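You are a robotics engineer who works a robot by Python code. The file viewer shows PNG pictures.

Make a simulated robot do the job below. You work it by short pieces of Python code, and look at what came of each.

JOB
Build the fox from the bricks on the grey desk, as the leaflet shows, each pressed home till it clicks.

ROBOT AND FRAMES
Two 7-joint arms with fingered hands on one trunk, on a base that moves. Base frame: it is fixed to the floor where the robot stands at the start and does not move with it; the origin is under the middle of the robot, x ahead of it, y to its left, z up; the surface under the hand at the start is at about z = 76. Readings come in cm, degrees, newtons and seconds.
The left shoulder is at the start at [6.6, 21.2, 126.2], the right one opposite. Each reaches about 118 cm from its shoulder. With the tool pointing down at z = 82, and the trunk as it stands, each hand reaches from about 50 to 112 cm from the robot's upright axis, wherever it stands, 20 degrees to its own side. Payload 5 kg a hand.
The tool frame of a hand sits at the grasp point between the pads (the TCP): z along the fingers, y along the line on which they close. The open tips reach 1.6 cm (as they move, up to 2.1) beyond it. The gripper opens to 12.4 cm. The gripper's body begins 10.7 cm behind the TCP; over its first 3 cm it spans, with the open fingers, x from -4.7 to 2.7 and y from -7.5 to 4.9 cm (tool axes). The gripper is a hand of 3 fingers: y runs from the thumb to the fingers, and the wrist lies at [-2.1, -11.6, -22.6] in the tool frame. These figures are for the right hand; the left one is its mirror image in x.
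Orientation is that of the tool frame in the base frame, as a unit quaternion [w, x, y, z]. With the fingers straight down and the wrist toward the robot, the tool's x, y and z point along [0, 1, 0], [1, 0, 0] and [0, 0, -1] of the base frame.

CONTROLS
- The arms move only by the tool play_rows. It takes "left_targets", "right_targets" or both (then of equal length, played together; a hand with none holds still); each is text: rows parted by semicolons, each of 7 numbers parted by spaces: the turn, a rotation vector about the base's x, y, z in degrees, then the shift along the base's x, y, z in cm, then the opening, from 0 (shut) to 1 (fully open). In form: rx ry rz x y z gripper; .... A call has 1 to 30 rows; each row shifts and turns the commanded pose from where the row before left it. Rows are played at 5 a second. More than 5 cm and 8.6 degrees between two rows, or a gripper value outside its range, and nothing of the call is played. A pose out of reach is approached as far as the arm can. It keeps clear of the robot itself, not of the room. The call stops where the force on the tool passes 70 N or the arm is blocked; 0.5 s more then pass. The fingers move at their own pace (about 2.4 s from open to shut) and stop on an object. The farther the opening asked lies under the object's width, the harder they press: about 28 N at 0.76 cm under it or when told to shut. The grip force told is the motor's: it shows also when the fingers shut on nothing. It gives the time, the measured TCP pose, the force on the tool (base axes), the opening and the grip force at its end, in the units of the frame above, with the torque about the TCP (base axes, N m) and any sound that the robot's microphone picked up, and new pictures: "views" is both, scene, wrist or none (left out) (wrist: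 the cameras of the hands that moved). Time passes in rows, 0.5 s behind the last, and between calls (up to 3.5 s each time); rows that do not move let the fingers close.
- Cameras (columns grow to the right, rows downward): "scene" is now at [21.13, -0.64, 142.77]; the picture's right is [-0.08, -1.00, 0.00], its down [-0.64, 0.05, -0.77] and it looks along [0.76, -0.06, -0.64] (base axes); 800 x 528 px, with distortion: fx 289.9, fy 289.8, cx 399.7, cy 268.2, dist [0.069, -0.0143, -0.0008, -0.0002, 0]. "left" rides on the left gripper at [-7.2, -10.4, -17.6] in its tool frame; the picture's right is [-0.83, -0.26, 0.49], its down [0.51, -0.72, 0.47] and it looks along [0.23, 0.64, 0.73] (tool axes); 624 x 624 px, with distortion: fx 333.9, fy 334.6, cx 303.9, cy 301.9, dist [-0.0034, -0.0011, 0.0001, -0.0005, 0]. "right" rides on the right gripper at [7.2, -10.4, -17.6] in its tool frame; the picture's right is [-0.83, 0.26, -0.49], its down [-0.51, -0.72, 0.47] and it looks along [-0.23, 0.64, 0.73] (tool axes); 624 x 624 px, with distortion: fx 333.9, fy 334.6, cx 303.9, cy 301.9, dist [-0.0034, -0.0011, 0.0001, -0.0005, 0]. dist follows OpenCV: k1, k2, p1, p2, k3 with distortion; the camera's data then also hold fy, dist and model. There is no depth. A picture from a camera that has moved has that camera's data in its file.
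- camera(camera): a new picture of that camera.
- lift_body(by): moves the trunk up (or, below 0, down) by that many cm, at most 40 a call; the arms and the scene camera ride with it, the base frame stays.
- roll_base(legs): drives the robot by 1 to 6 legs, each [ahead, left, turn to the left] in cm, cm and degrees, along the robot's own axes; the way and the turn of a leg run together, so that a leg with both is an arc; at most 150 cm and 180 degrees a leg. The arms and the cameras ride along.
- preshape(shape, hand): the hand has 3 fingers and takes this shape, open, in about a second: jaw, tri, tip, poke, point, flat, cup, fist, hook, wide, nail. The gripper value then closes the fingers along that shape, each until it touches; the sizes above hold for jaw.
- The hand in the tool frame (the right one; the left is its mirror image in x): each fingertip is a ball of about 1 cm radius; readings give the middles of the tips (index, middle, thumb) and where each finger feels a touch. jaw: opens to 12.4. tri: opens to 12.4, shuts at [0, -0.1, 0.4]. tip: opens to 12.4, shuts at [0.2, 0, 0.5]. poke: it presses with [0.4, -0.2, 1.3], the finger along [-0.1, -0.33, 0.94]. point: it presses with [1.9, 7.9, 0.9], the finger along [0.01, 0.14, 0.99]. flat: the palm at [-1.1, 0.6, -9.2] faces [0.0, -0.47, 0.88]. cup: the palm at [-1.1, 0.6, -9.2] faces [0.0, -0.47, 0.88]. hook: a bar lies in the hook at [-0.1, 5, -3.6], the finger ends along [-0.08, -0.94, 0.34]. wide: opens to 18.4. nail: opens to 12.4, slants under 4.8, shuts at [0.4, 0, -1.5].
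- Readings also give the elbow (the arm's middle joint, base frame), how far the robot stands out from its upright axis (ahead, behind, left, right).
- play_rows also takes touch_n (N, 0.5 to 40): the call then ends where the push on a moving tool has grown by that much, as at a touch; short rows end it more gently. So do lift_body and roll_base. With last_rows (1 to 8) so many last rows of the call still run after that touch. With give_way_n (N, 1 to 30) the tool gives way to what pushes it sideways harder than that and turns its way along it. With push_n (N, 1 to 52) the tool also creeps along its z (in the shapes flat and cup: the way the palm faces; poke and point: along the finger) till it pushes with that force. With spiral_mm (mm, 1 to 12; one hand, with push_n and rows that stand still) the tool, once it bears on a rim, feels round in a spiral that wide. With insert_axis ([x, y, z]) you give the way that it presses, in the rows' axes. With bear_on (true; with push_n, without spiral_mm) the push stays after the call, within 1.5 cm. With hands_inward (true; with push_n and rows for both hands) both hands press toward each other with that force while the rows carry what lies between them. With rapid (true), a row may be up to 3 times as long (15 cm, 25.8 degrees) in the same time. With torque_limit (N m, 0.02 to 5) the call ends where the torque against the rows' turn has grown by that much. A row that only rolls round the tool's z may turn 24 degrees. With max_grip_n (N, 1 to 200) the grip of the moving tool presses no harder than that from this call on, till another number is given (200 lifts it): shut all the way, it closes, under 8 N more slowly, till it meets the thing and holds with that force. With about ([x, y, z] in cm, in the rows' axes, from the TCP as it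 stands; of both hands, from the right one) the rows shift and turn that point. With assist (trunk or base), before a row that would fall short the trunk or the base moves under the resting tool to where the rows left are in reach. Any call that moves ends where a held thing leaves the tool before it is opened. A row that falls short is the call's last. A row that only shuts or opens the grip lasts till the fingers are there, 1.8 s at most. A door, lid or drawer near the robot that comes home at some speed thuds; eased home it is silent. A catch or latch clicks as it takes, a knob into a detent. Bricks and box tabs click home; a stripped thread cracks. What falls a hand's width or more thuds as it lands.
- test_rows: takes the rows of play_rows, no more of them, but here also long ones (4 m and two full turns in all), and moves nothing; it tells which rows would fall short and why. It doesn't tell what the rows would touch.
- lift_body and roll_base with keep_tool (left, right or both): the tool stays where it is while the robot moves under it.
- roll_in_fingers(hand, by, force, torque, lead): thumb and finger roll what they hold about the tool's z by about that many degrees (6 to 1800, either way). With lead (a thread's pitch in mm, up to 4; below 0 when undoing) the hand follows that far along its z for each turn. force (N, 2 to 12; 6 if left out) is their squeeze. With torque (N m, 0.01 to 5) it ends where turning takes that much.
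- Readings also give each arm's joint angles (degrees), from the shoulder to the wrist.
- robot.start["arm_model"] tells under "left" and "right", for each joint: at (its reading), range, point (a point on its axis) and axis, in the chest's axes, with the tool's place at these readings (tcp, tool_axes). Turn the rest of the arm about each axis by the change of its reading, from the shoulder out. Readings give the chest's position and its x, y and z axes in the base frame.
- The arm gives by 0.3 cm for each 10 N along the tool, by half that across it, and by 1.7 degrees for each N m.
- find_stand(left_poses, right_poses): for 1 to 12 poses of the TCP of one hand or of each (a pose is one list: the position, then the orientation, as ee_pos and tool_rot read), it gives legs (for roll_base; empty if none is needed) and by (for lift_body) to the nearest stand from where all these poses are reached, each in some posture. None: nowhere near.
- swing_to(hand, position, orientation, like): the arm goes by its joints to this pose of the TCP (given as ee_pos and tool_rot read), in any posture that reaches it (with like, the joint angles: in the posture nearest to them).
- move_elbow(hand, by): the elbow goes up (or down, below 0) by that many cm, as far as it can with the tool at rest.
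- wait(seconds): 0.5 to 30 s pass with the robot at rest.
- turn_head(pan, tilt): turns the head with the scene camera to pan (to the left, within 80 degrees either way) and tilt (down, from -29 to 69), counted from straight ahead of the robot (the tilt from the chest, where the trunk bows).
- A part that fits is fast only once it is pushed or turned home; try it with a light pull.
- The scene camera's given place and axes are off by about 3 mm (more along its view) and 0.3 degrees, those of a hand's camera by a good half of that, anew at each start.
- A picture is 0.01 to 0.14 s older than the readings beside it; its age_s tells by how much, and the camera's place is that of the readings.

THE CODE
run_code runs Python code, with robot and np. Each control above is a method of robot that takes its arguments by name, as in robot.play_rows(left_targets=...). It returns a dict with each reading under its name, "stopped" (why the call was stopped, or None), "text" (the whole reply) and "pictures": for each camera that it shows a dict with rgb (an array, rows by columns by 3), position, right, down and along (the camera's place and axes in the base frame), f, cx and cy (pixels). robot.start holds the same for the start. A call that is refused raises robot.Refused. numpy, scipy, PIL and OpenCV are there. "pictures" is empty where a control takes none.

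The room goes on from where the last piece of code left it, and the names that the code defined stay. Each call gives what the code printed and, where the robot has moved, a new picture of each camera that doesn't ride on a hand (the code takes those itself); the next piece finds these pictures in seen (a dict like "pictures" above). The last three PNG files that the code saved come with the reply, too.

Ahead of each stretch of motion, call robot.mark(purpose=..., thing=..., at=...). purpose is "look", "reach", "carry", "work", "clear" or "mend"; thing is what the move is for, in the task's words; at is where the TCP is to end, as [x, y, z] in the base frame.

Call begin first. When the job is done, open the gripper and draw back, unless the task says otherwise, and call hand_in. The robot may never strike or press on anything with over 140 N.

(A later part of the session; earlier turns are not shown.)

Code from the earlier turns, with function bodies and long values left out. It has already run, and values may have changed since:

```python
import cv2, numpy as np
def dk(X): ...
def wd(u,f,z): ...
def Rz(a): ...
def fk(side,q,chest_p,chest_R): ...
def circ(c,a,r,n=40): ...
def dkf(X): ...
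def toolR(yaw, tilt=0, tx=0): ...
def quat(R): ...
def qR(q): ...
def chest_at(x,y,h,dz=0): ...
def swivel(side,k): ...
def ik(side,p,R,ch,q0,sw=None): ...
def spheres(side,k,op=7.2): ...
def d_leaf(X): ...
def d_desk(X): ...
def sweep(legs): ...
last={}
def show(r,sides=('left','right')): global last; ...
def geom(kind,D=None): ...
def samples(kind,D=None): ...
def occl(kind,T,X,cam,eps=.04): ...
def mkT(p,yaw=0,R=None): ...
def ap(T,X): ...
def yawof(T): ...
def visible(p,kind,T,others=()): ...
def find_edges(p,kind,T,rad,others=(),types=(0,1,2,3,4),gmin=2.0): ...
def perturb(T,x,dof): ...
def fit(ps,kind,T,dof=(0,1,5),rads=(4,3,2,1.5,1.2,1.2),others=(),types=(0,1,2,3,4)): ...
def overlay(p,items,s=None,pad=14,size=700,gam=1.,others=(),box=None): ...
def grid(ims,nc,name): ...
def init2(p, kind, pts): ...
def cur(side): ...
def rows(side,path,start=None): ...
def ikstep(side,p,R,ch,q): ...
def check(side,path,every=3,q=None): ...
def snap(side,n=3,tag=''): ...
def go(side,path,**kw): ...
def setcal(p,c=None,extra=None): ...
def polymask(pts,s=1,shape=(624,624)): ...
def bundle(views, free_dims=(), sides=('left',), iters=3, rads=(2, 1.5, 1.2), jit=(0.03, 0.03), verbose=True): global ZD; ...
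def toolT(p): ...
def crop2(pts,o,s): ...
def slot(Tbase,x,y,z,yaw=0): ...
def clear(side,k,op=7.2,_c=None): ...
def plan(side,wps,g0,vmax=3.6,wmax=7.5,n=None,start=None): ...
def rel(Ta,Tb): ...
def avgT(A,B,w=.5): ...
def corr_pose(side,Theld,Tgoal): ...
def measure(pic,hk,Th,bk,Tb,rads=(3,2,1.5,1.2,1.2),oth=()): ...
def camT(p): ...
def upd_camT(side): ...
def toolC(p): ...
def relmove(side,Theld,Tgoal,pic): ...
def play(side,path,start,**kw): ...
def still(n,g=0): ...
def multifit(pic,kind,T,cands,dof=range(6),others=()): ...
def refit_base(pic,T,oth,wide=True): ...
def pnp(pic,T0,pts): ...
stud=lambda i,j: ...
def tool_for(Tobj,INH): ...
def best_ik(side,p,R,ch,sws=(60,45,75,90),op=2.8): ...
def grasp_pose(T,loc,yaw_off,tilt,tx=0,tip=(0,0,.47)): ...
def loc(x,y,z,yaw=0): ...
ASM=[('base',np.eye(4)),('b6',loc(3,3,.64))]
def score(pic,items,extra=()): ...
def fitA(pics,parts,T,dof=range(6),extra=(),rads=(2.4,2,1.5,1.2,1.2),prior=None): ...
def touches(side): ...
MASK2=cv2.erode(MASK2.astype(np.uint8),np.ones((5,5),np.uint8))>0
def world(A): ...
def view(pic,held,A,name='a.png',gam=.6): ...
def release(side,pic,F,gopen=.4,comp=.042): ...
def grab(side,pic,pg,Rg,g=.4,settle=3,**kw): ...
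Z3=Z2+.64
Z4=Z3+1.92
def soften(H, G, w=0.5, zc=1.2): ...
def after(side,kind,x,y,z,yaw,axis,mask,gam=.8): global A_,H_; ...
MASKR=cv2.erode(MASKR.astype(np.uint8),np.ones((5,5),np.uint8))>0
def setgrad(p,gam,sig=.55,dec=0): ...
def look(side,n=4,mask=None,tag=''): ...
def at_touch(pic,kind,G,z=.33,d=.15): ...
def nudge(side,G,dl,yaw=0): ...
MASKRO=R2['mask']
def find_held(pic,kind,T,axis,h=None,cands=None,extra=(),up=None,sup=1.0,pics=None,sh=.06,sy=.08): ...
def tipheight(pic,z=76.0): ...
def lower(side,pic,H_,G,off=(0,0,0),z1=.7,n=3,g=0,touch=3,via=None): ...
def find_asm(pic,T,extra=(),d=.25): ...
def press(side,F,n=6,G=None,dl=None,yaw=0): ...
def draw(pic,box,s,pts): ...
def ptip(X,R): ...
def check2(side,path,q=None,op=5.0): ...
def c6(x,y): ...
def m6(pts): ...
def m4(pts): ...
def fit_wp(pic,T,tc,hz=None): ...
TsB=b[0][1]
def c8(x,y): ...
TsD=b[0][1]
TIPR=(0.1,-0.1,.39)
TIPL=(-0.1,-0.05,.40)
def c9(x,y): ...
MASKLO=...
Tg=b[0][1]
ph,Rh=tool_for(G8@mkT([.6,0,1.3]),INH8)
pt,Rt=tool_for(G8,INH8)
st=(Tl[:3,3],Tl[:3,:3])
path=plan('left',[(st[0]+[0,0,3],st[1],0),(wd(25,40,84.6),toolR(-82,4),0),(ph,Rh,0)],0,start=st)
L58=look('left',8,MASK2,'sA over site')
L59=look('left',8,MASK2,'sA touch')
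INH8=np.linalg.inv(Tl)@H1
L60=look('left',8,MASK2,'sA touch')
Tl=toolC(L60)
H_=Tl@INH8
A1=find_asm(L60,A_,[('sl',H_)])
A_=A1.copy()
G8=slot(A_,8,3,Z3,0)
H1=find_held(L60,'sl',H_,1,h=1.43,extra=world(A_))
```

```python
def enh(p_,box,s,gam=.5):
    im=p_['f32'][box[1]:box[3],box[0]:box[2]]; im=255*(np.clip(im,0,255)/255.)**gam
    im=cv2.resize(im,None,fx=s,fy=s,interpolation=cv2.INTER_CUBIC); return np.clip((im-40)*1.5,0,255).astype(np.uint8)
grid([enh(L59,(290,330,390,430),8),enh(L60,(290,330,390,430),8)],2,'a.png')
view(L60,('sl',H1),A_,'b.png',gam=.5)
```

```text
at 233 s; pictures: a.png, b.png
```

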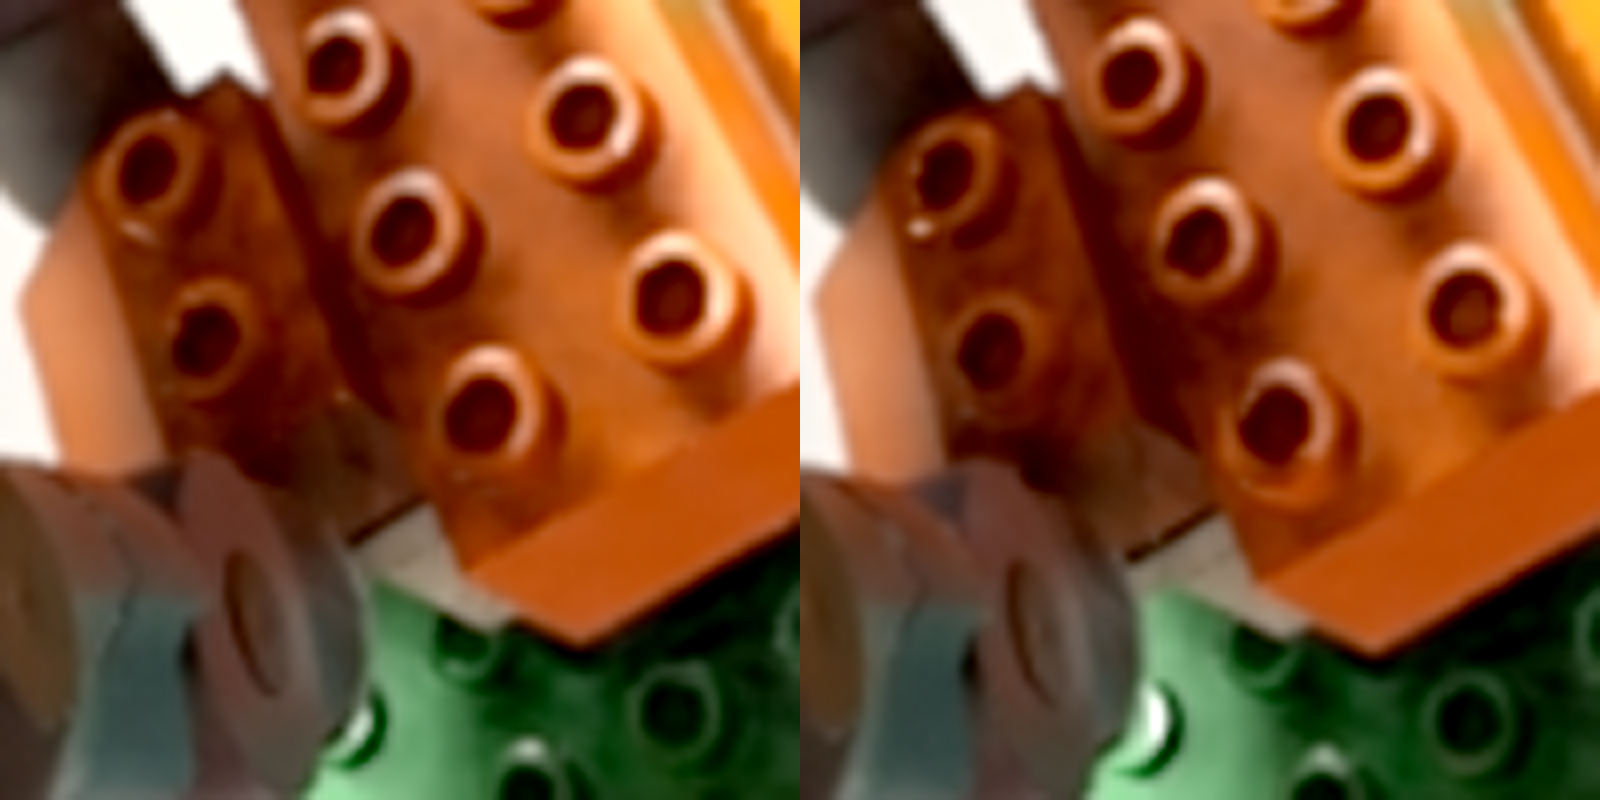

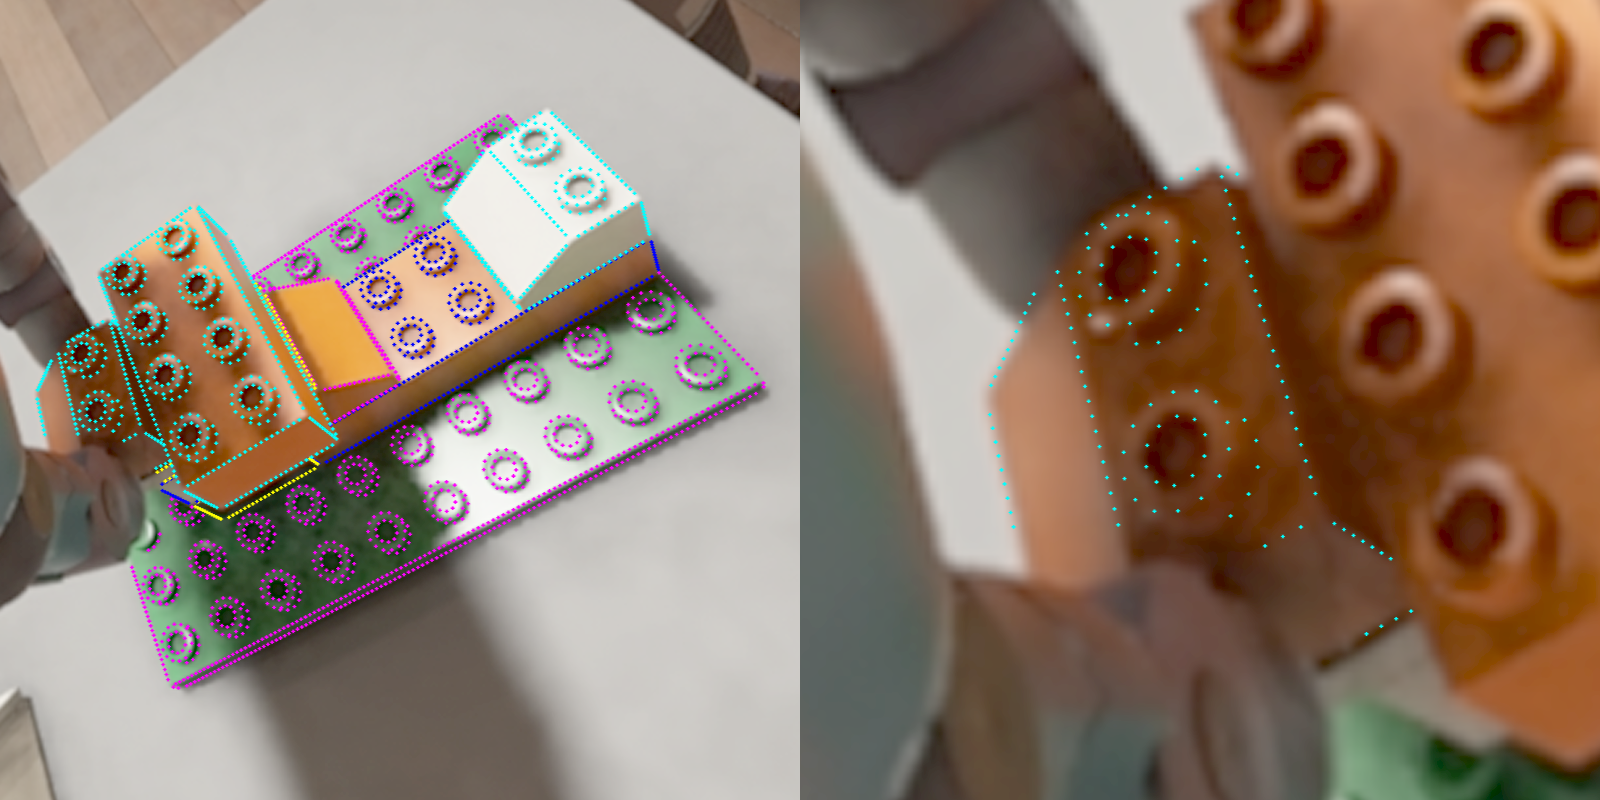

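```python
INH8=np.linalg.inv(Tl)@H1
r=nudge('left',G8,(-.085,-.05),3.3)
L61=look('left',8,MASK2,'sA touch'); Tl=toolC(L61); H_=Tl@INH8
A1=find_asm(L61,A_,[('sl',H_)]); A_=A1.copy(); G8=slot(A_,8,3,Z3,0)
H1=find_held(L61,'sl',H_,1,h=1.43,extra=world(A_)); print('rel to goal',rel(G8,H1),'pred',rel(G8,H_))
T1=at_touch(L61,'sl',G8,z=.33)
grid([enh(L60,(290,330,390,430),8),enh(L61,(290,330,390,430),8)],2,'a.png')
```

```text
t 234.1 stopped: None | base [1.9, -24.81, -17.5] chest [6.35, -26.74, 127.2]
left pos [58.44, -10.63, 83.23] dk [17.3, 37.0, 83.2] yaw -125.74 z [0.052, -0.073, -0.996] F [0.1, 0.9, -1.0] T [-0.02, 0.01, 0.01] w 2.3 g 28.1
   q [33.2, 59.7, -16.2, 114.9, 97.0, -84.3, -79.5] sw 68 {'wall': (10.0, 'elbow'), 'leaf': (4.4, 'wrist'), 'desk': (10.7, 'knuck')} tips [[-0.28, 2.08, 0.51], [1.36, -0.32, -7.19], [-0.05, -2.51, 0.4]]
  >> left_touch: [[-0.22, 1.44, 0.49], -, [0.0, -1.7, 0.34]]
  >> left joints allow a turn about the tool's z of: [130.0, -220.0]
asm [962, 957, 957, 955, 441] 965 (1932, 0.31) (array([ 0.02 , -0.156,  0.104]), array([-0.08,  0.05, -0.04]))
held [66, 66, 65, 65] (118, 0.25) (array([ 0.015, -0.038, -0.058]), array([-0.17, -0.01,  0.65])) tips [[-0.09, -2.2, 1.45], [0.01, 2.39, 1.36]]
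rel to goal (array([ 0.054, -0.013,  0.337]), array([ 0.64, -1.19,  0.43])) pred (array([0.038, 0.024, 0.395]), array([ 0.81, -1.18, -0.22]))
at touch [59, 58, 58, 58] (117, 0.29) (array([ 0.02 , -0.026,  0.329]), array([-0.  ,  0.  ,  0.92])) tips [[-0.11, -2.2, 1.43], [0.04, 2.39, 1.4]]
at 234 s; pictures: scene, a.png
```

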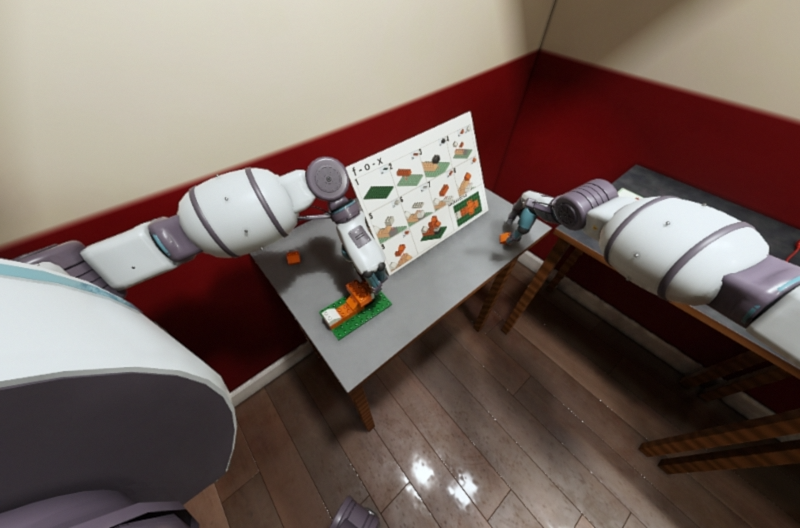

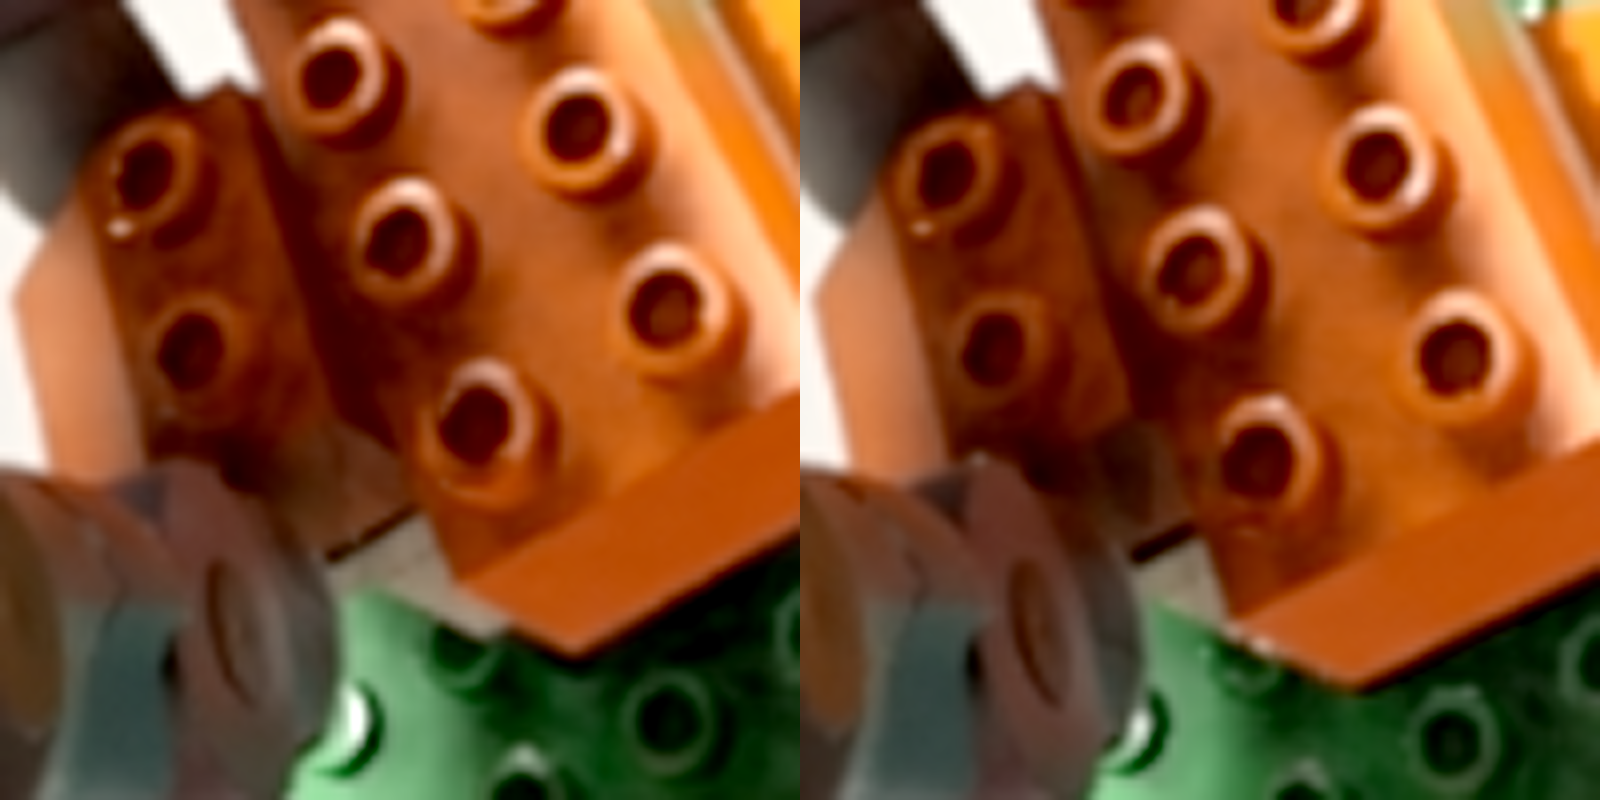

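```python
robot.mark(purpose='work',thing='orange slope for the snout (press it home)',at=(Tl[:3,3]-[0,0,.35]).round(1).tolist())
r=press('left',22,n=7)
L62=look('left',8,MASK2,'sA pressed'); Tl=toolC(L62)
A1=find_asm(L62,A_,[('sl',G8)]); A_=A1.copy(); G8=slot(A_,8,3,Z3,0)
T1,q=fitA(L62,[('sl',np.eye(4))],G8,dof=(2,3,4),extra=world(A_),rads=(2,1.6,1.2,1.2,1.0)); print('   z,tilt',q,rel(G8,T1))
T1=at_touch(L62,'sl',G8,z=0)
view(L62,('sl',G8),A_,gam=.5)
```

```text
t 235.7 stopped: None | base [1.89, -24.81, -17.5] chest [6.15, -26.85, 127.33]
left pos [58.45, -10.57, 82.86] dk [17.3, 37.0, 82.9] yaw -125.49 z [0.056, -0.074, -0.996] F [0.2, 2.6, 22.8] T [0.03, -0.03, 0.05] w 2.36 g 27.7
   q [33.0, 59.4, -16.4, 114.4, 96.6, -83.9, -80.0] sw 68 {'wall': (10.3, 'elbow'), 'leaf': (4.3, 'wrist'), 'desk': (10.3, 'knuck')} tips [[-0.28, 2.08, 0.51], [1.36, -0.32, -7.19], [0.04, -2.48, 0.26]]
  >> left_mean force: [0.15, 1.48, 15.14]
  >> left_touch: [[-0.25, 1.39, 0.47], -, [-0.02, -1.78, 0.43]]
  >> right_mean force: [0.04, -0.15, -0.04]
  >> left joints allow a turn about the tool's z of: [130.0, -220.0]
  >> heard: click
asm [942, 941, 939, 939, 466] 953 (1903, 0.31) (array([ 0.046,  0.1  , -0.104]), array([0.03, 0.11, 0.05]))
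   z,tilt (93, 0.23) (array([-0.   ,  0.   ,  0.022]), array([-0.31,  0.36, -0.  ]))
at touch [49, 49, 49, 49] (94, 0.24) (array([ 0.023, -0.001,  0.   ]), array([ 0.  , -0.  , -0.13])) tips [[-0.06, -2.24, 1.24], [0.07, 2.33, 1.36]]
at 236 s; pictures: scene, a.png
```

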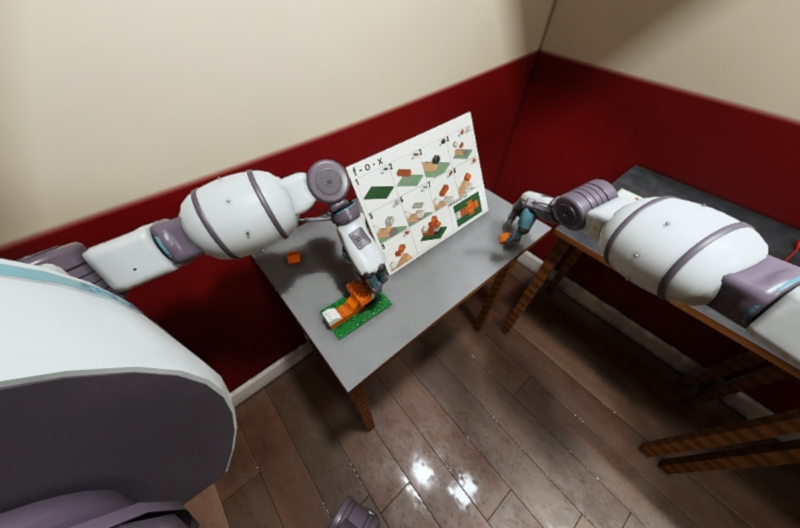

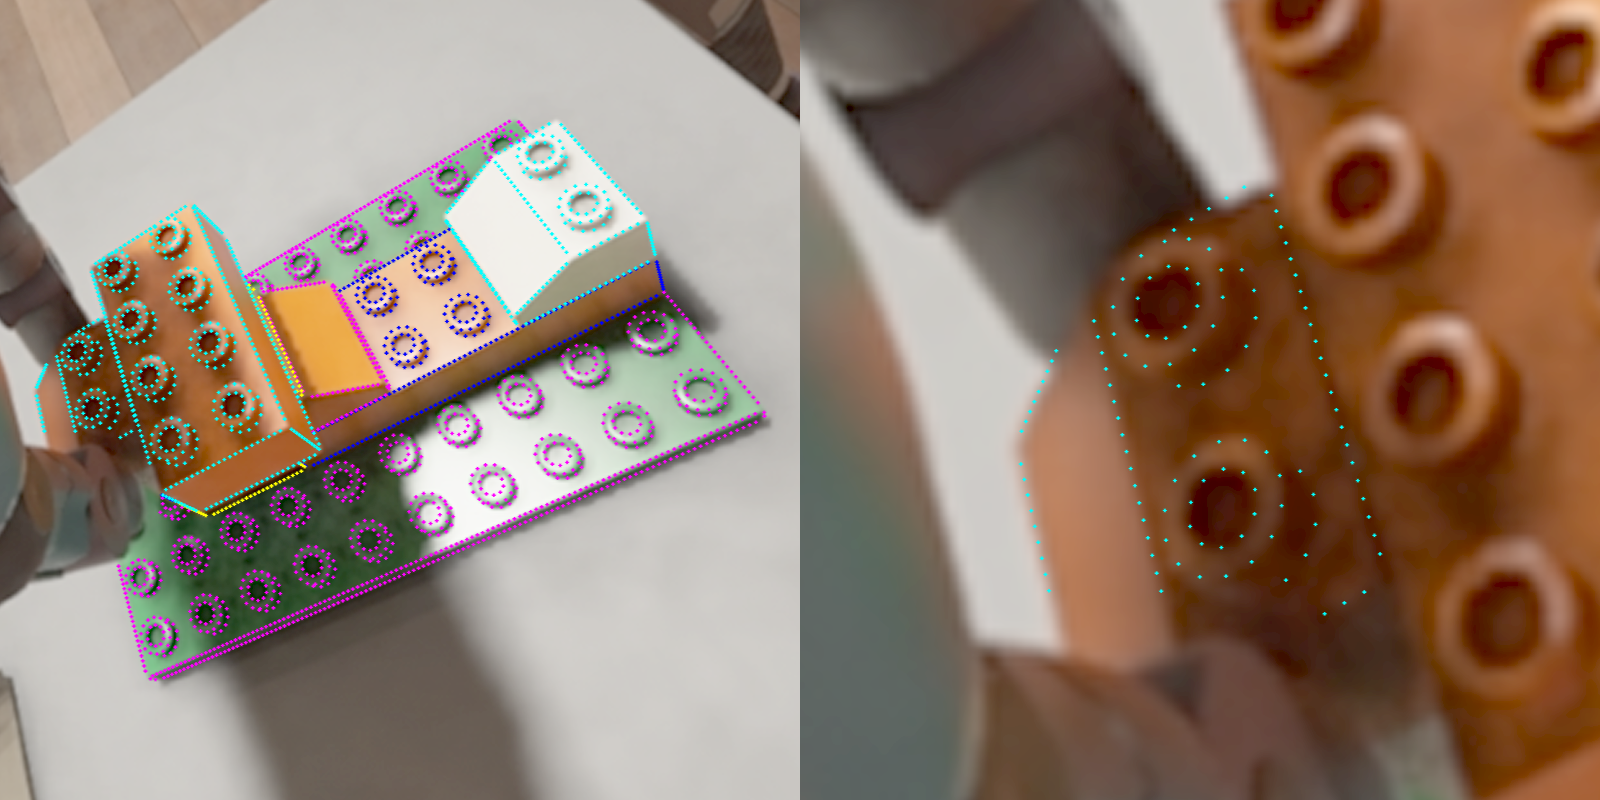

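```python
ASM.append(('sl',loc(8,3,Z3,0)))
ch=(last['chest position'],last['chest axes'])
st,pre,s1=release('left',L62,22.8,gopen=.4,comp=.042)
pgB,RgB=grasp_pose(TsB,(-.25,0,1.6),90,6,-3,TIPL)
up=s1[0]+[0,0,3.4]
lift=pre+[pre[-1],(s1[0]+[0,0,1.5],s1[1],.4),(up,s1[1],.4)]
q1=check('left',lift,every=0)
tgt=pgB+[0,0,2.6]
for (f_,y_) in((25,-90),(28,-75)):
    path=plan('left',[(wd(13,f_,86),toolR(y_,5),.4),(tgt,RgB,.4)],.4,start=(up,s1[1]))
    o=check2('left',path,q=q1,op=3.5); print(len(path),o[0].round(0),o[1],o[3])
qb,e=ik('left',tgt,RgB,ch,[-8,55,31,108,85,-63,-52],66)
for t_ in np.linspace(0,1,11):
    k=fk('left',q1+(qb-q1)*t_,*ch); print(round(t_,1),dk(k['tcp'])[0].tolist(),round(np.degrees(np.arctan2(k['R'][1,1],k['R'][0,1]))),clear('left',k,3.5))
```

```text
5 [17.2, 37.1, 86.1] err 0.0 sw 68 [34.0, 61.0, -15.0, 116.0, 99.0, -85.0, -78.0] {'wall': (9.6, 'elbow'), 'leaf': (5.7, 'wrist'), 'desk': (13.7, 'knuck')}
  worst {'wall': (9.6, 'elbow', 5), 'leaf': (4.3, 'wrist', 0), 'desk': (9.8, 'knuck', 0)} rows 6
11 [-11.  58.  31. 106.  90. -58. -55.] {'wall': (1.3, 'wrist', 10), 'leaf': (5.9, 'wrist', 0), 'desk': (8.2, 'knuck', 10)} 75
14 [-11.  57.  31. 106.  90. -59. -55.] {'wall': (1.3, 'wrist', 13), 'leaf': (6.1, 'wrist', 0), 'desk': (8.2, 'knuck', 13)} 74
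0.0 [17.2, 37.1, 86.1] -126 {'wall': (9.6, 'elbow'), 'leaf': (5.7, 'wrist'), 'desk': (13.7, 'knuck')}
0.1 [17.6, 35.5, 85.5] -119 {'wall': (10.3, 'elbow'), 'leaf': (5.4, 'wrist'), 'desk': (13.1, 'knuck')}
0.2 [17.8, 33.7, 84.9] -113 {'wall': (11.0, 'elbow'), 'leaf': (5.7, 'wrist'), 'desk': (12.5, 'knuck')}
0.3 [17.7, 31.6, 84.3] -107 {'wall': (11.7, 'elbow'), 'leaf': (6.6, 'wrist'), 'desk': (11.9, 'knuck')}
0.4 [17.4, 29.3, 83.6] -101 {'wall': (12.2, 'fore'), 'leaf': (5.9, 'knuck'), 'desk': (11.3, 'knuck')}
0.5 [16.7, 26.8, 83.0] -94 {'wall': (10.6, 'wrist'), 'leaf': (4.4, 'knuck'), 'desk': (10.7, 'knuck')}
0.6 [15.7, 24.1, 82.3] -87 {'wall': (8.7, 'wrist'), 'leaf': (4.4, 'knuck'), 'desk': (10.1, 'knuck')}
0.7 [14.4, 21.2, 81.8] -81 {'wall': (6.8, 'wrist'), 'leaf': (6.0, 'knuck'), 'desk': (9.5, 'knuck')}
0.8 [12.7, 18.1, 81.3] -74 {'wall': (4.9, 'wrist'), 'leaf': (9.0, 'knuck'), 'desk': (9.0, 'knuck')}
0.9 [10.6, 14.9, 80.9] -68 {'wall': (3.1, 'wrist'), 'leaf': (12.6, 'knuck'), 'desk': (8.5, 'knuck')}
1.0 [8.1, 11.7, 80.6] -61 {'wall': (1.3, 'wrist'), 'leaf': (16.2, 'knuck'), 'desk': (8.2, 'knuck')}
at 236 s; pictures: none, as the robot has not moved
```

```python
pgB,RgB=grasp_pose(TsB,(-.25,0,1.6),90,8,-2,TIPL); tgt=pgB+[0,0,2.6]
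robot.mark(purpose='clear',thing='orange slope for the snout',at=up.round(1).tolist())
r=play('left',lift,st)
L63=look('left',6,MASKLO,'over snout'); Tl=toolC(L63)
if r['stopped'] is None:
    st2=(Tl[:3,3],Tl[:3,:3])
    path=plan('left',[(wd(13.5,27,86.3),toolR(-85,6),.4),(wd(9,15,82.8),RgB,.4),(tgt,RgB,.4)],.4,start=st2)
    o=check2('left',path,op=3.5); print(len(path),o[0].round(0),o[1],o[3])
    if o[3]<90 and o[1]['wall'][0]>1.8:
        robot.mark(purpose='reach',thing='orange slope for the back ear',at=pgB.round(1).tolist())
        r=play('left',path,st2)
A1=find_asm(L63,A_); A_=A1.copy(); view(L63,None,A_,gam=.7)
```

```text
t 238.4 stopped: None | base [1.89, -24.81, -17.5] chest [6.09, -26.68, 127.3]
left pos [58.42, -10.28, 86.08] dk [17.1, 36.8, 86.1] yaw -125.74 z [0.054, -0.074, -0.996] F [0.6, -0.6, -0.2] T [0.02, 0.02, 0.0] w 4.91 g 0.0
   q [34.2, 61.1, -14.8, 116.4, 99.1, -85.4, -77.6] sw 68 {'wall': (9.4, 'elbow'), 'leaf': (5.8, 'wrist'), 'desk': (13.7, 'knuck')} tips [[0.04, 3.33, 0.55], [1.28, -0.41, -5.69], [-0.03, -3.61, 0.45]]
  >> left joints allow a turn about the tool's z of: [130.0, -160.0]
13 [-11.  57.  31. 108.  87. -58. -54.] {'wall': (2.2, 'wrist', 12), 'leaf': (6.0, 'wrist', 0), 'desk': (8.1, 'knuck', 12)} 74
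t 241.3 stopped: None | base [1.89, -24.81, -17.5] chest [6.11, -26.66, 127.3]
left pos [65.61, 15.07, 80.52] dk [8.3, 11.9, 80.5] yaw -61.46 z [0.136, 0.033, -0.99] F [-0.3, -0.1, 0.1] T [0.02, -0.02, 0.0] w 4.91 g 0.1
   q [-9.2, 55.3, 31.3, 108.1, 86.2, -59.8, -54.1] sw 72 {'wall': (2.4, 'wrist'), 'leaf': (16.0, 'knuck'), 'desk': (8.1, 'knuck')} tips [[0.04, 3.33, 0.55], [1.28, -0.41, -5.69], [-0.03, -3.61, 0.45]]
  >> left joints allow a turn about the tool's z of: [150.0, -320.0]
asm [1041, 1036, 1035, 1034, 532] 1041 (2084, 0.31) (array([-0.054, -0.001,  0.1  ]), array([-0.07, -0.1 , -0.41]))
at 241 s; pictures: scene, a.png
```

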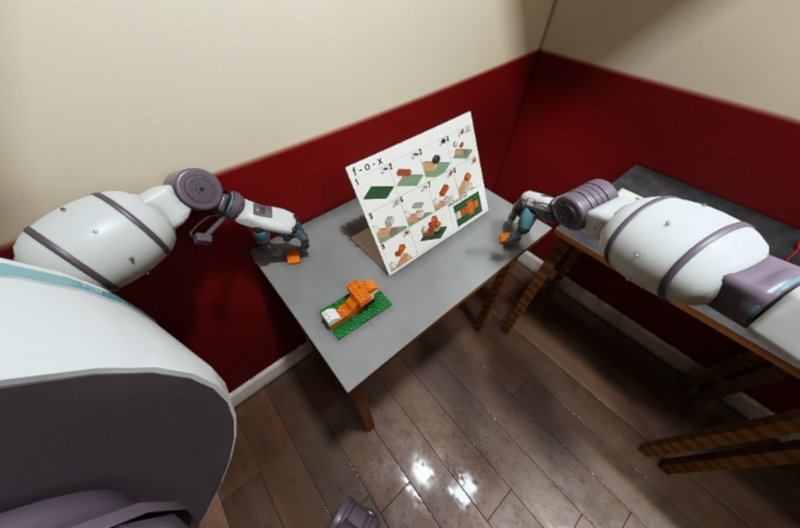

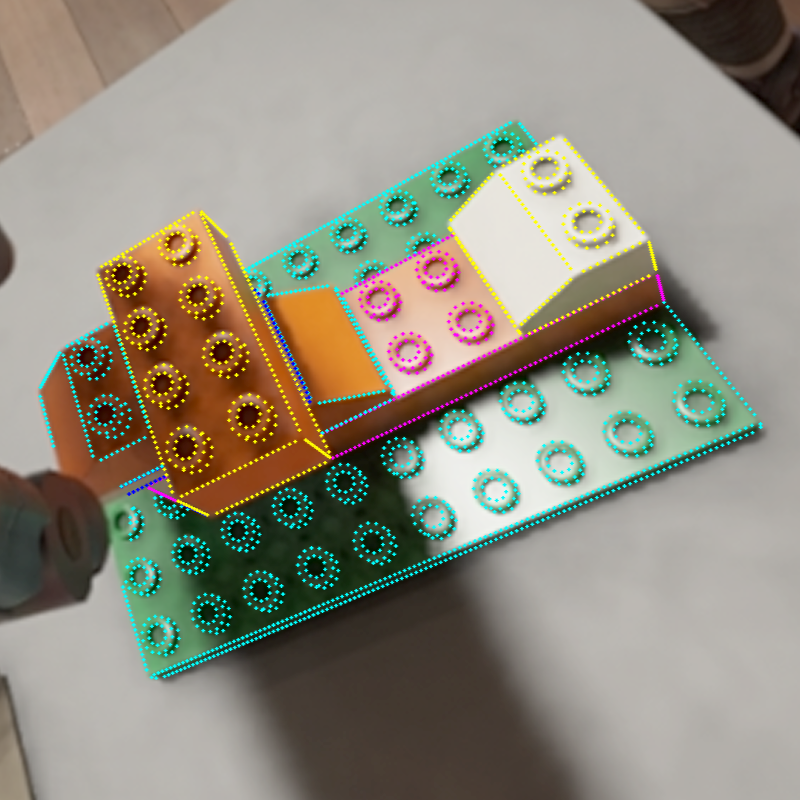

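```python
R22=look('right',8,MASKRO,'hover sD'); Tr=toolC(R22)
b=multifit(R22,'sl',TsD,[np.r_[a,bb_,0,0,0,0] for a in(0,.2,-.2) for bb_ in(0,.2,-.2)],dof=(0,1,5)); print([(round(x[0],1),rel(TsD,x[1]),x[2]) for x in b[:3]])
TsD1=b[0][1]
b2=multifit(R22,'sl',TsD1,[np.zeros(6)],dof=(0,1,2,5)); print(round(b2[0][0],1),rel(TsD1,b2[0][1]),b2[0][2])
print('tips',ap(np.linalg.inv(TsD1)@Tr,R22['tips'][[0,2]]).round(2))
grid([overlay(R22,[('sl',TsD1)],gam=.7,size=800,pad=30),cv2.resize(R22['rgb'][:,:],(800,800),interpolation=cv2.INTER_CUBIC)],2,'a.png')
```

```text
[(99.2, (array([0.122, 0.091, 0.   ]), array([ 0. ,  0. , -0.2])), (136, 0.33)), (99.0, (array([0.122, 0.091, 0.   ]), array([ 0.  ,  0.  , -0.17])), (136, 0.33)), (98.7, (array([0.122, 0.092, 0.   ]), array([ 0.  ,  0.  , -0.21])), (136, 0.33))]
101.0 (array([-0.006, -0.062, -0.11 ]), array([0.  , 0.  , 0.21])) (136, 0.3)
tips [[-0.22 -3.82  3.99]
 [-0.13  3.34  3.71]]
at 241 s; pictures: a.png
```

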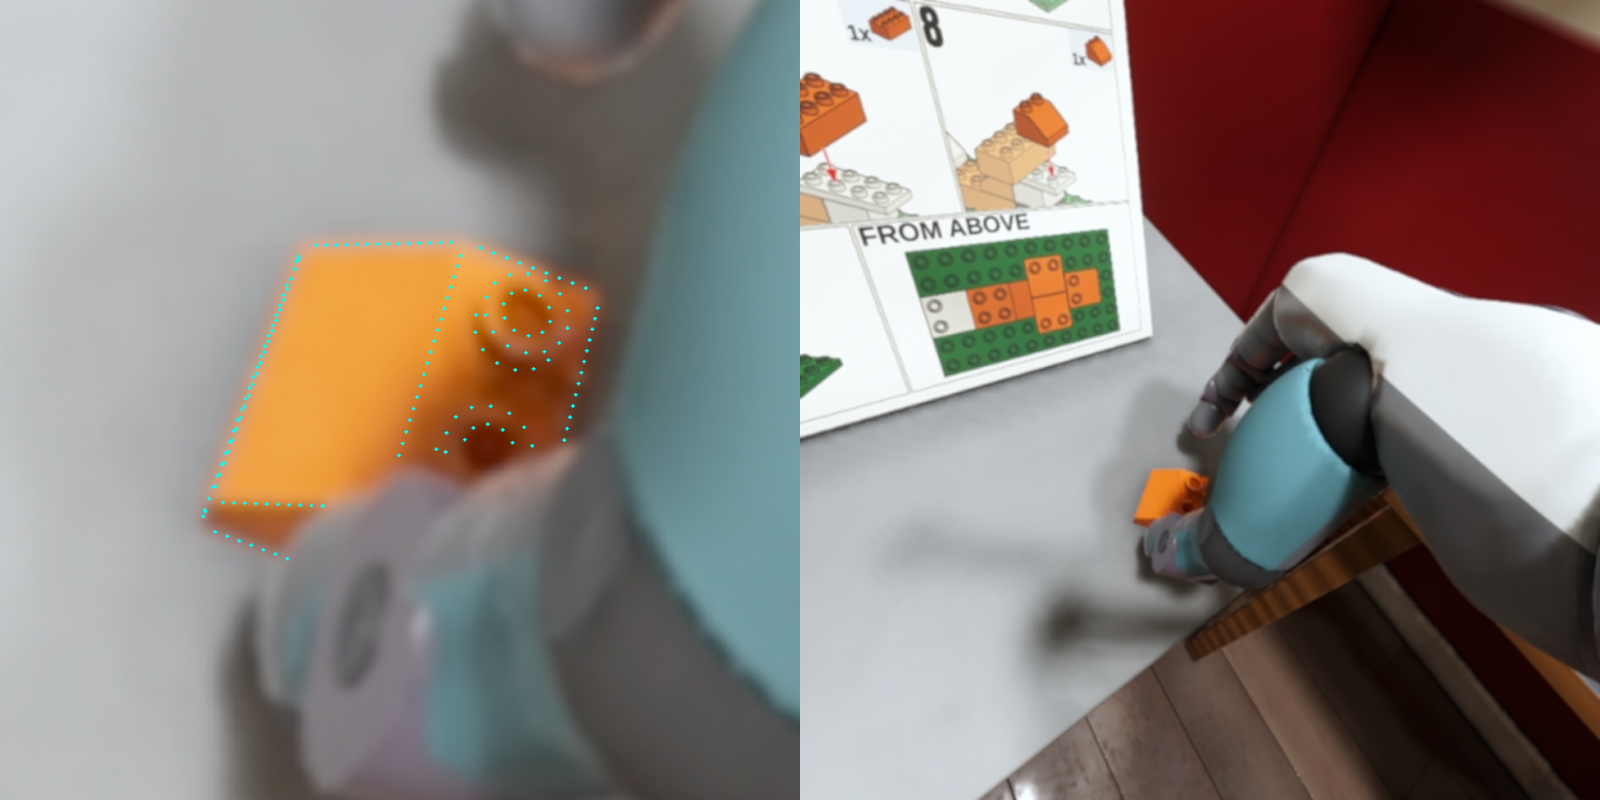

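```python
TsD1[2,3]=75.96
pgD,RgD=grasp_pose(TsD1,(-.25,-0.02,1.56),-90,15,-2,TIPR)
robot.mark(purpose='reach',thing='orange slope for the front ear',at=pgD.round(1).tolist())
r=grab('right',R22,pgD,RgD,g=.4)
R23=look('right',8,MASKR,'grip sD'); Tr=toolC(R23)
b=multifit(R23,'sl',TsD1,[np.r_[a,bb_,0,0,0,c_] for a in(0,.15,-.15) for bb_ in(0,.15,-.15) for c_ in(0,4,-4)],dof=(0,1,5)); print([(round(x[0],1),rel(TsD1,x[1]),x[2]) for x in b[:3]])
Tg=b[0][1]; print('tips',ap(np.linalg.inv(Tg)@Tr,R23['tips'][[0,2]]).round(2))
grid([overlay(R23,[('sl',Tg)],gam=.7,size=800,pad=30)],1,'a.png')
```

```text
t 244.7 stopped: None | base [1.89, -24.81, -17.5] chest [6.1, -26.67, 127.3]
right pos [88.36, -43.91, 78.19] dk [60.9, 47.0, 78.2] yaw 3.58 z [0.018, 0.26, -0.965] F [-0.2, 0.1, -0.2] T [-0.01, 0.01, -0.03] w 2.32 g 28.0
   q [95.9, 19.6, -92.6, 68.4, -117.1, 35.0, -137.5] sw 88 {'wall': (43.9, 'knuck'), 'leaf': (11.8, 'knuck'), 'desk': (5.3, 'knuck')} tips [[0.21, 2.15, 0.55], [-1.15, -0.44, -6.97], [0.19, -2.36, 0.43]]
  >> left_mean force: [-0.15, 0.01, 0.1]
  >> right_mean force: [0.16, 0.09, 0.03]
  >> right_touch: [[0.19, 1.53, 0.54], -, [0.11, -1.69, 0.4]]
  >> right joints allow a turn about the tool's z of: [110.0, -10.0]
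[(94.8, (array([-0.109, -0.072,  0.   ]), array([0.  , 0.  , 1.07])), (138, 0.39)), (94.7, (array([-0.108, -0.07 ,  0.   ]), array([0.  , 0.  , 1.04])), (138, 0.39)), (94.6, (array([-0.109, -0.073,  0.   ]), array([0.  , 0.  , 1.11])), (138, 0.39))]
tips [[-0.2  -2.26  1.72]
 [-0.12  2.25  1.67]]
at 245 s; pictures: scene, a.png
```

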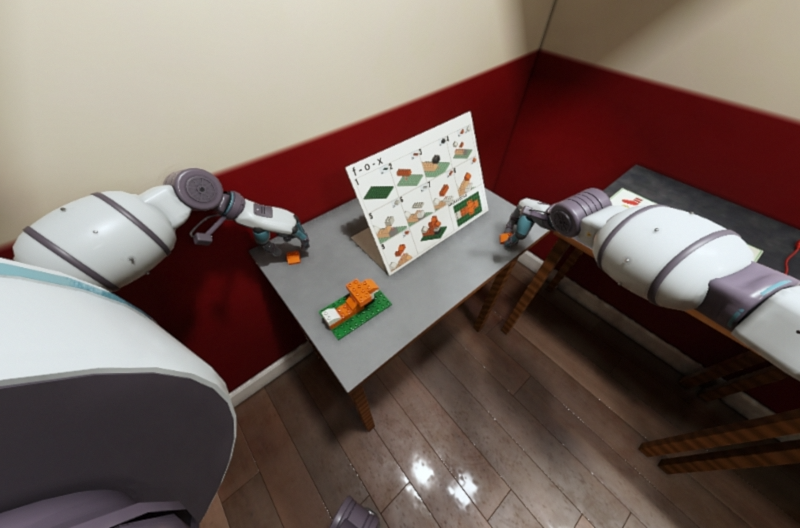

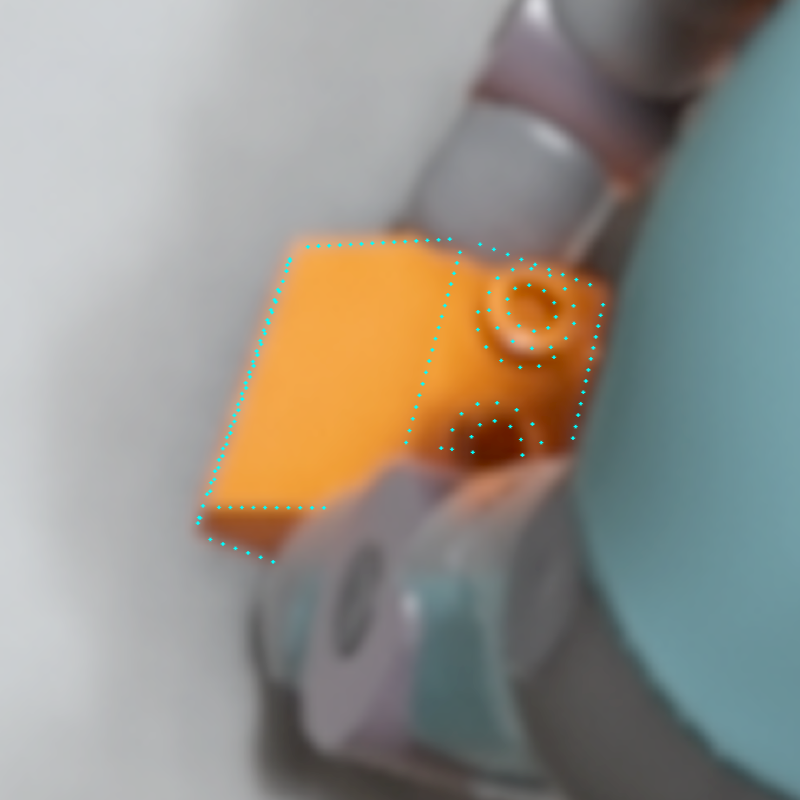

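```python
INH9=np.linalg.inv(Tr)@Tg; ch=(last['chest position'],last['chest axes'])
Gf=slot(A_,6,2,Z4,90); pt,Rt=tool_for(Gf,INH9); ph=pt+[0,0,1.6]
st=(Tr[:3,3],Tr[:3,:3])
pl=st[0]+[0,0,6]+(wd(-2,0,0)-wd(0,0,0))
qa,e=ikstep('right',pl,st[1],ch,last['right_joint angles'])
qb,e=ik('right',ph,Rt,ch,[101,-7,-108,103,-132,100,-43],93); print(qa.round(0),qb.round(0),e)
for t_ in np.linspace(0,1,11):
    k=fk('right',qa+(qb-qa)*t_,*ch); print(round(t_,1),dk(k['tcp'])[0].tolist(),round(np.degrees(np.arctan2(k['R'][1,1],k['R'][0,1]))),round(swivel('right',k)),clear('right',k,2.6))
# rows alternative
for mids in ([(wd(35,46,86.5),toolR(-15,15))],[(wd(35,46,86.5),toolR(10,15)),(wd(18,40,87.2),toolR(10,15))],[(wd(45,47,86.5),toolR(-38,15))]):
    path=plan('right',[(st[0]+[0,0,3],st[1],0)]+[(a,b_,0) for a,b_ in mids]+[(ph,Rt,0)],0,start=st); o=check2('right',path,op=2.6); print(len(path),o[0].round(0),o[2],o[3])
print('left clearance: right wrist',dk(fk('right',qb,*ch)['pts'][5]))
```

```text
[  99.   22.  -92.   76. -119.   40. -132.] [ 106.  -10. -109.  111. -138.  103.  -30.] 1.5758118700174297e-12
0.0 [59.0, 47.0, 84.1] 4 88 {'wall': (43.7, 'knuck'), 'leaf': (14.5, 'knuck'), 'desk': (11.2, 'knuck')}
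0.1 [52.9, 43.8, 83.5] 1 88 {'wall': (40.5, 'knuck'), 'leaf': (11.1, 'knuck'), 'desk': (10.1, 'knuck')}
0.2 [47.0, 41.4, 83.0] -2 88 {'wall': (38.1, 'knuck'), 'leaf': (8.6, 'knuck'), 'desk': (9.3, 'knuck')}
0.3 [41.5, 39.6, 82.8] -6 88 {'wall': (36.4, 'knuck'), 'leaf': (6.9, 'knuck'), 'desk': (8.8, 'knuck')}
0.4 [36.3, 38.4, 82.7] -11 89 {'wall': (35.4, 'knuck'), 'leaf': (5.9, 'knuck'), 'desk': (8.6, 'knuck')}
0.5 [31.6, 37.7, 82.7] -16 89 {'wall': (34.4, 'cam'), 'leaf': (5.5, 'knuck'), 'desk': (8.8, 'knuck')}
0.6 [27.2, 37.4, 83.0] -21 90 {'wall': (33.1, 'cam'), 'leaf': (5.7, 'knuck'), 'desk': (9.2, 'knuck')}
0.7 [23.3, 37.4, 83.5] -26 91 {'wall': (32.5, 'cam'), 'leaf': (6.5, 'knuck'), 'desk': (10.0, 'knuck')}
0.8 [19.8, 37.7, 84.3] -31 91 {'wall': (32.5, 'cam'), 'leaf': (7.7, 'knuck'), 'desk': (11.0, 'knuck')}
0.9 [16.7, 38.2, 85.4] -35 92 {'wall': (33.1, 'cam'), 'leaf': (10.1, 'knuck'), 'desk': (12.3, 'knuck')}
1.0 [13.8, 38.9, 86.8] -40 93 {'wall': (34.3, 'cam'), 'leaf': (13.2, 'knuck'), 'desk': (13.8, 'knuck')}
17 [  85.   -5.  -95.  111. -159.  115.  -50.] 0.22 67
22 [  83.   -5.  -94.  111. -160.  115.  -52.] 0.59 64
18 [  87.   -5.  -96.  111. -156.  115.  -48.] 0.01 69
left clearance: right wrist [[  1.   45.9 107.6]]
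at 245 s; pictures: none, as the robot has not moved
```

```python
pl=st[0]+[0,0,7.5]+(wd(-4,0.5,0)-wd(0,0,0)); ph=pt+[0,0,4.2]+(wd(0,1.0,0)-wd(0,0,0))
lp=plan('right',[(st[0]+[0,0,2.5],st[1],0),(pl,st[1],0)],0,start=st)
qa=check2('right',lp)[0]
qb,e=ik('right',ph,Rt,ch,[101,-7,-108,103,-132,100,-43],96); print(qa.round(0),qb.round(0),e)
for t_ in np.linspace(0,1,11):
    k=fk('right',qa+(qb-qa)*t_,*ch); print(round(t_,1),dk(k['tcp'])[0].tolist(),round(np.degrees(np.arctan2(k['R'][1,1],k['R'][0,1]))),round(swivel('right',k)),clear('right',k,2.6)['leaf'])
o=check2('right',plan('right',[(pt+[0,0,1.4],Rt,0),(pt-[0,0,1.2],Rt,0)],0,start=(ph,Rt)),q=qb,op=2.6); print(o)
kl=fk('left',last['left_joint angles'],*ch); kr=fk('right',qb,*ch)
print('arm-arm',min(np.linalg.norm(a[1]-b_[1])-a[2]-b_[2] for a in spheres('left',kl) for b_ in spheres('right',kr)))
```

```text
[ 100.   24.  -92.   81. -121.   42. -129.] [ 110.   -9. -108.  114. -134.  103.  -28.] 1.1340245753756135e-11
0.0 [57.0, 47.5, 85.6] 4 87 (15.7, 'knuck')
0.1 [51.2, 44.3, 85.4] 1 88 (12.6, 'knuck')
0.2 [45.5, 41.8, 85.4] -3 88 (10.2, 'knuck')
0.3 [40.2, 40.0, 85.4] -7 89 (8.7, 'knuck')
0.4 [35.2, 38.8, 85.5] -11 89 (7.7, 'knuck')
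0.5 [30.6, 38.1, 85.7] -16 90 (7.5, 'knuck')
0.6 [26.5, 37.9, 86.1] -22 91 (7.8, 'knuck')
0.7 [22.7, 38.0, 86.6] -26 92 (8.6, 'knuck')
0.8 [19.4, 38.4, 87.2] -31 93 (9.9, 'knuck')
0.9 [16.4, 39.1, 88.2] -35 95 (12.2, 'knuck')
1.0 [13.8, 39.9, 89.4] -40 96 (15.1, 'knuck')
(array([ 106.46018827,  -10.71828938, -112.4380018 ,  109.55239757,
       -137.62308624,  100.08234283,  -27.42494153]), {'wall': (34.3, 'cam', 1), 'leaf': (12.1, 'knuck', 3), 'desk': (11.0, 'knuck', 3)}, np.float64(0.01), 96, [1.0, 45.9, 104.8], [31.8, 74.8, 118.2])
arm-arm 16.888129606336616
at 245 s; pictures: none, as the robot has not moved
```

```python
robot.mark(purpose='carry',thing='orange slope for the front ear',at=pt.round(1).tolist())
r=play('right',lp,st)
if r['stopped'] is None:
    r=robot.swing_to(hand='right',position=ph.round(2).tolist(),orientation=[float(a) for a in quat(Rt)],like=qb.round(1).tolist()); show(r,['right'])
R24=look('right',8,MASKR,'sD over site'); Tr=toolC(R24); H_=Tr@INH9
A1=find_asm(R24,A_,[('sl',H_)]); Gf=slot(A1,6,2,Z4,90)
H1=find_held(R24,'sl',H_,1,h=1.62); print('rel to goal',rel(Gf,H1),'pred',rel(Gf,H_))
view(R24,('sl',H1),A1,gam=.7)
```

```text
t 246.2 stopped: None | base [1.9, -24.81, -17.5] chest [6.12, -26.68, 127.3]
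right pos [84.79, -41.93, 85.46] dk [56.9, 47.4, 85.5] yaw 3.57 z [0.019, 0.259, -0.966] F [0.9, 0.9, 0.2] T [-0.01, -0.01, 0.0] w 2.34 g 28.1
   q [99.7, 24.3, -91.4, 81.9, -121.8, 42.2, -128.2] sw 87 {'wall': (44.3, 'knuck'), 'leaf': (15.7, 'knuck'), 'desk': (12.6, 'knuck')} tips [[1.92, 1.69, 0.53], [-1.25, -0.35, -7.08], [-0.34, -2.27, 0.35]]
  >> right_touch: [[1.68, 1.21, 0.34], -, [0.12, -1.62, 0.32]]
  >> right joints allow a turn about the tool's z of: [140.0, -20.0]
t 249.3 stopped: None | base [1.89, -24.81, -17.5] chest [6.1, -26.68, 127.34]
right pos [53.9, -10.97, 89.36] dk [13.8, 39.9, 89.4] yaw -39.36 z [0.19, 0.178, -0.966] F [0.0, -0.5, 0.8] T [0.0, 0.02, -0.01] w 2.2 g 28.3
   q [99.4, -6.6, -101.5, 114.0, -143.1, 110.9, -37.1] sw 83 {'wall': (35.4, 'cam'), 'leaf': (15.4, 'knuck'), 'desk': (16.5, 'knuck')} tips [[1.4, 2.01, 0.44], [-1.25, -0.35, -7.08], [0.65, -2.55, 0.41]]
  >> right_touch: [[1.3, 1.37, 0.53], -, [0.76, -1.71, 0.41]]
asm [916, 916, 915, 915, 383] 924 (1851, 0.28) (array([-0.193,  0.134,  0.122]), array([ 0.03, -0.27, -0.05]))
held [36, 35, 26, 26] (84, 0.35) (array([0.229, 0.202, 0.342]), array([ 3.03, -0.55, -3.64])) tips [[0.85, -2.2, 1.9], [-0.04, 2.3, 1.34]]
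rel to goal (array([-0.847,  0.01 ,  4.424]), array([ 3.28, -0.4 , -3.43])) pred (array([-1.077, -0.191,  4.082]), array([0.25, 0.14, 0.21]))
at 249 s; pictures: scene, a.png
```

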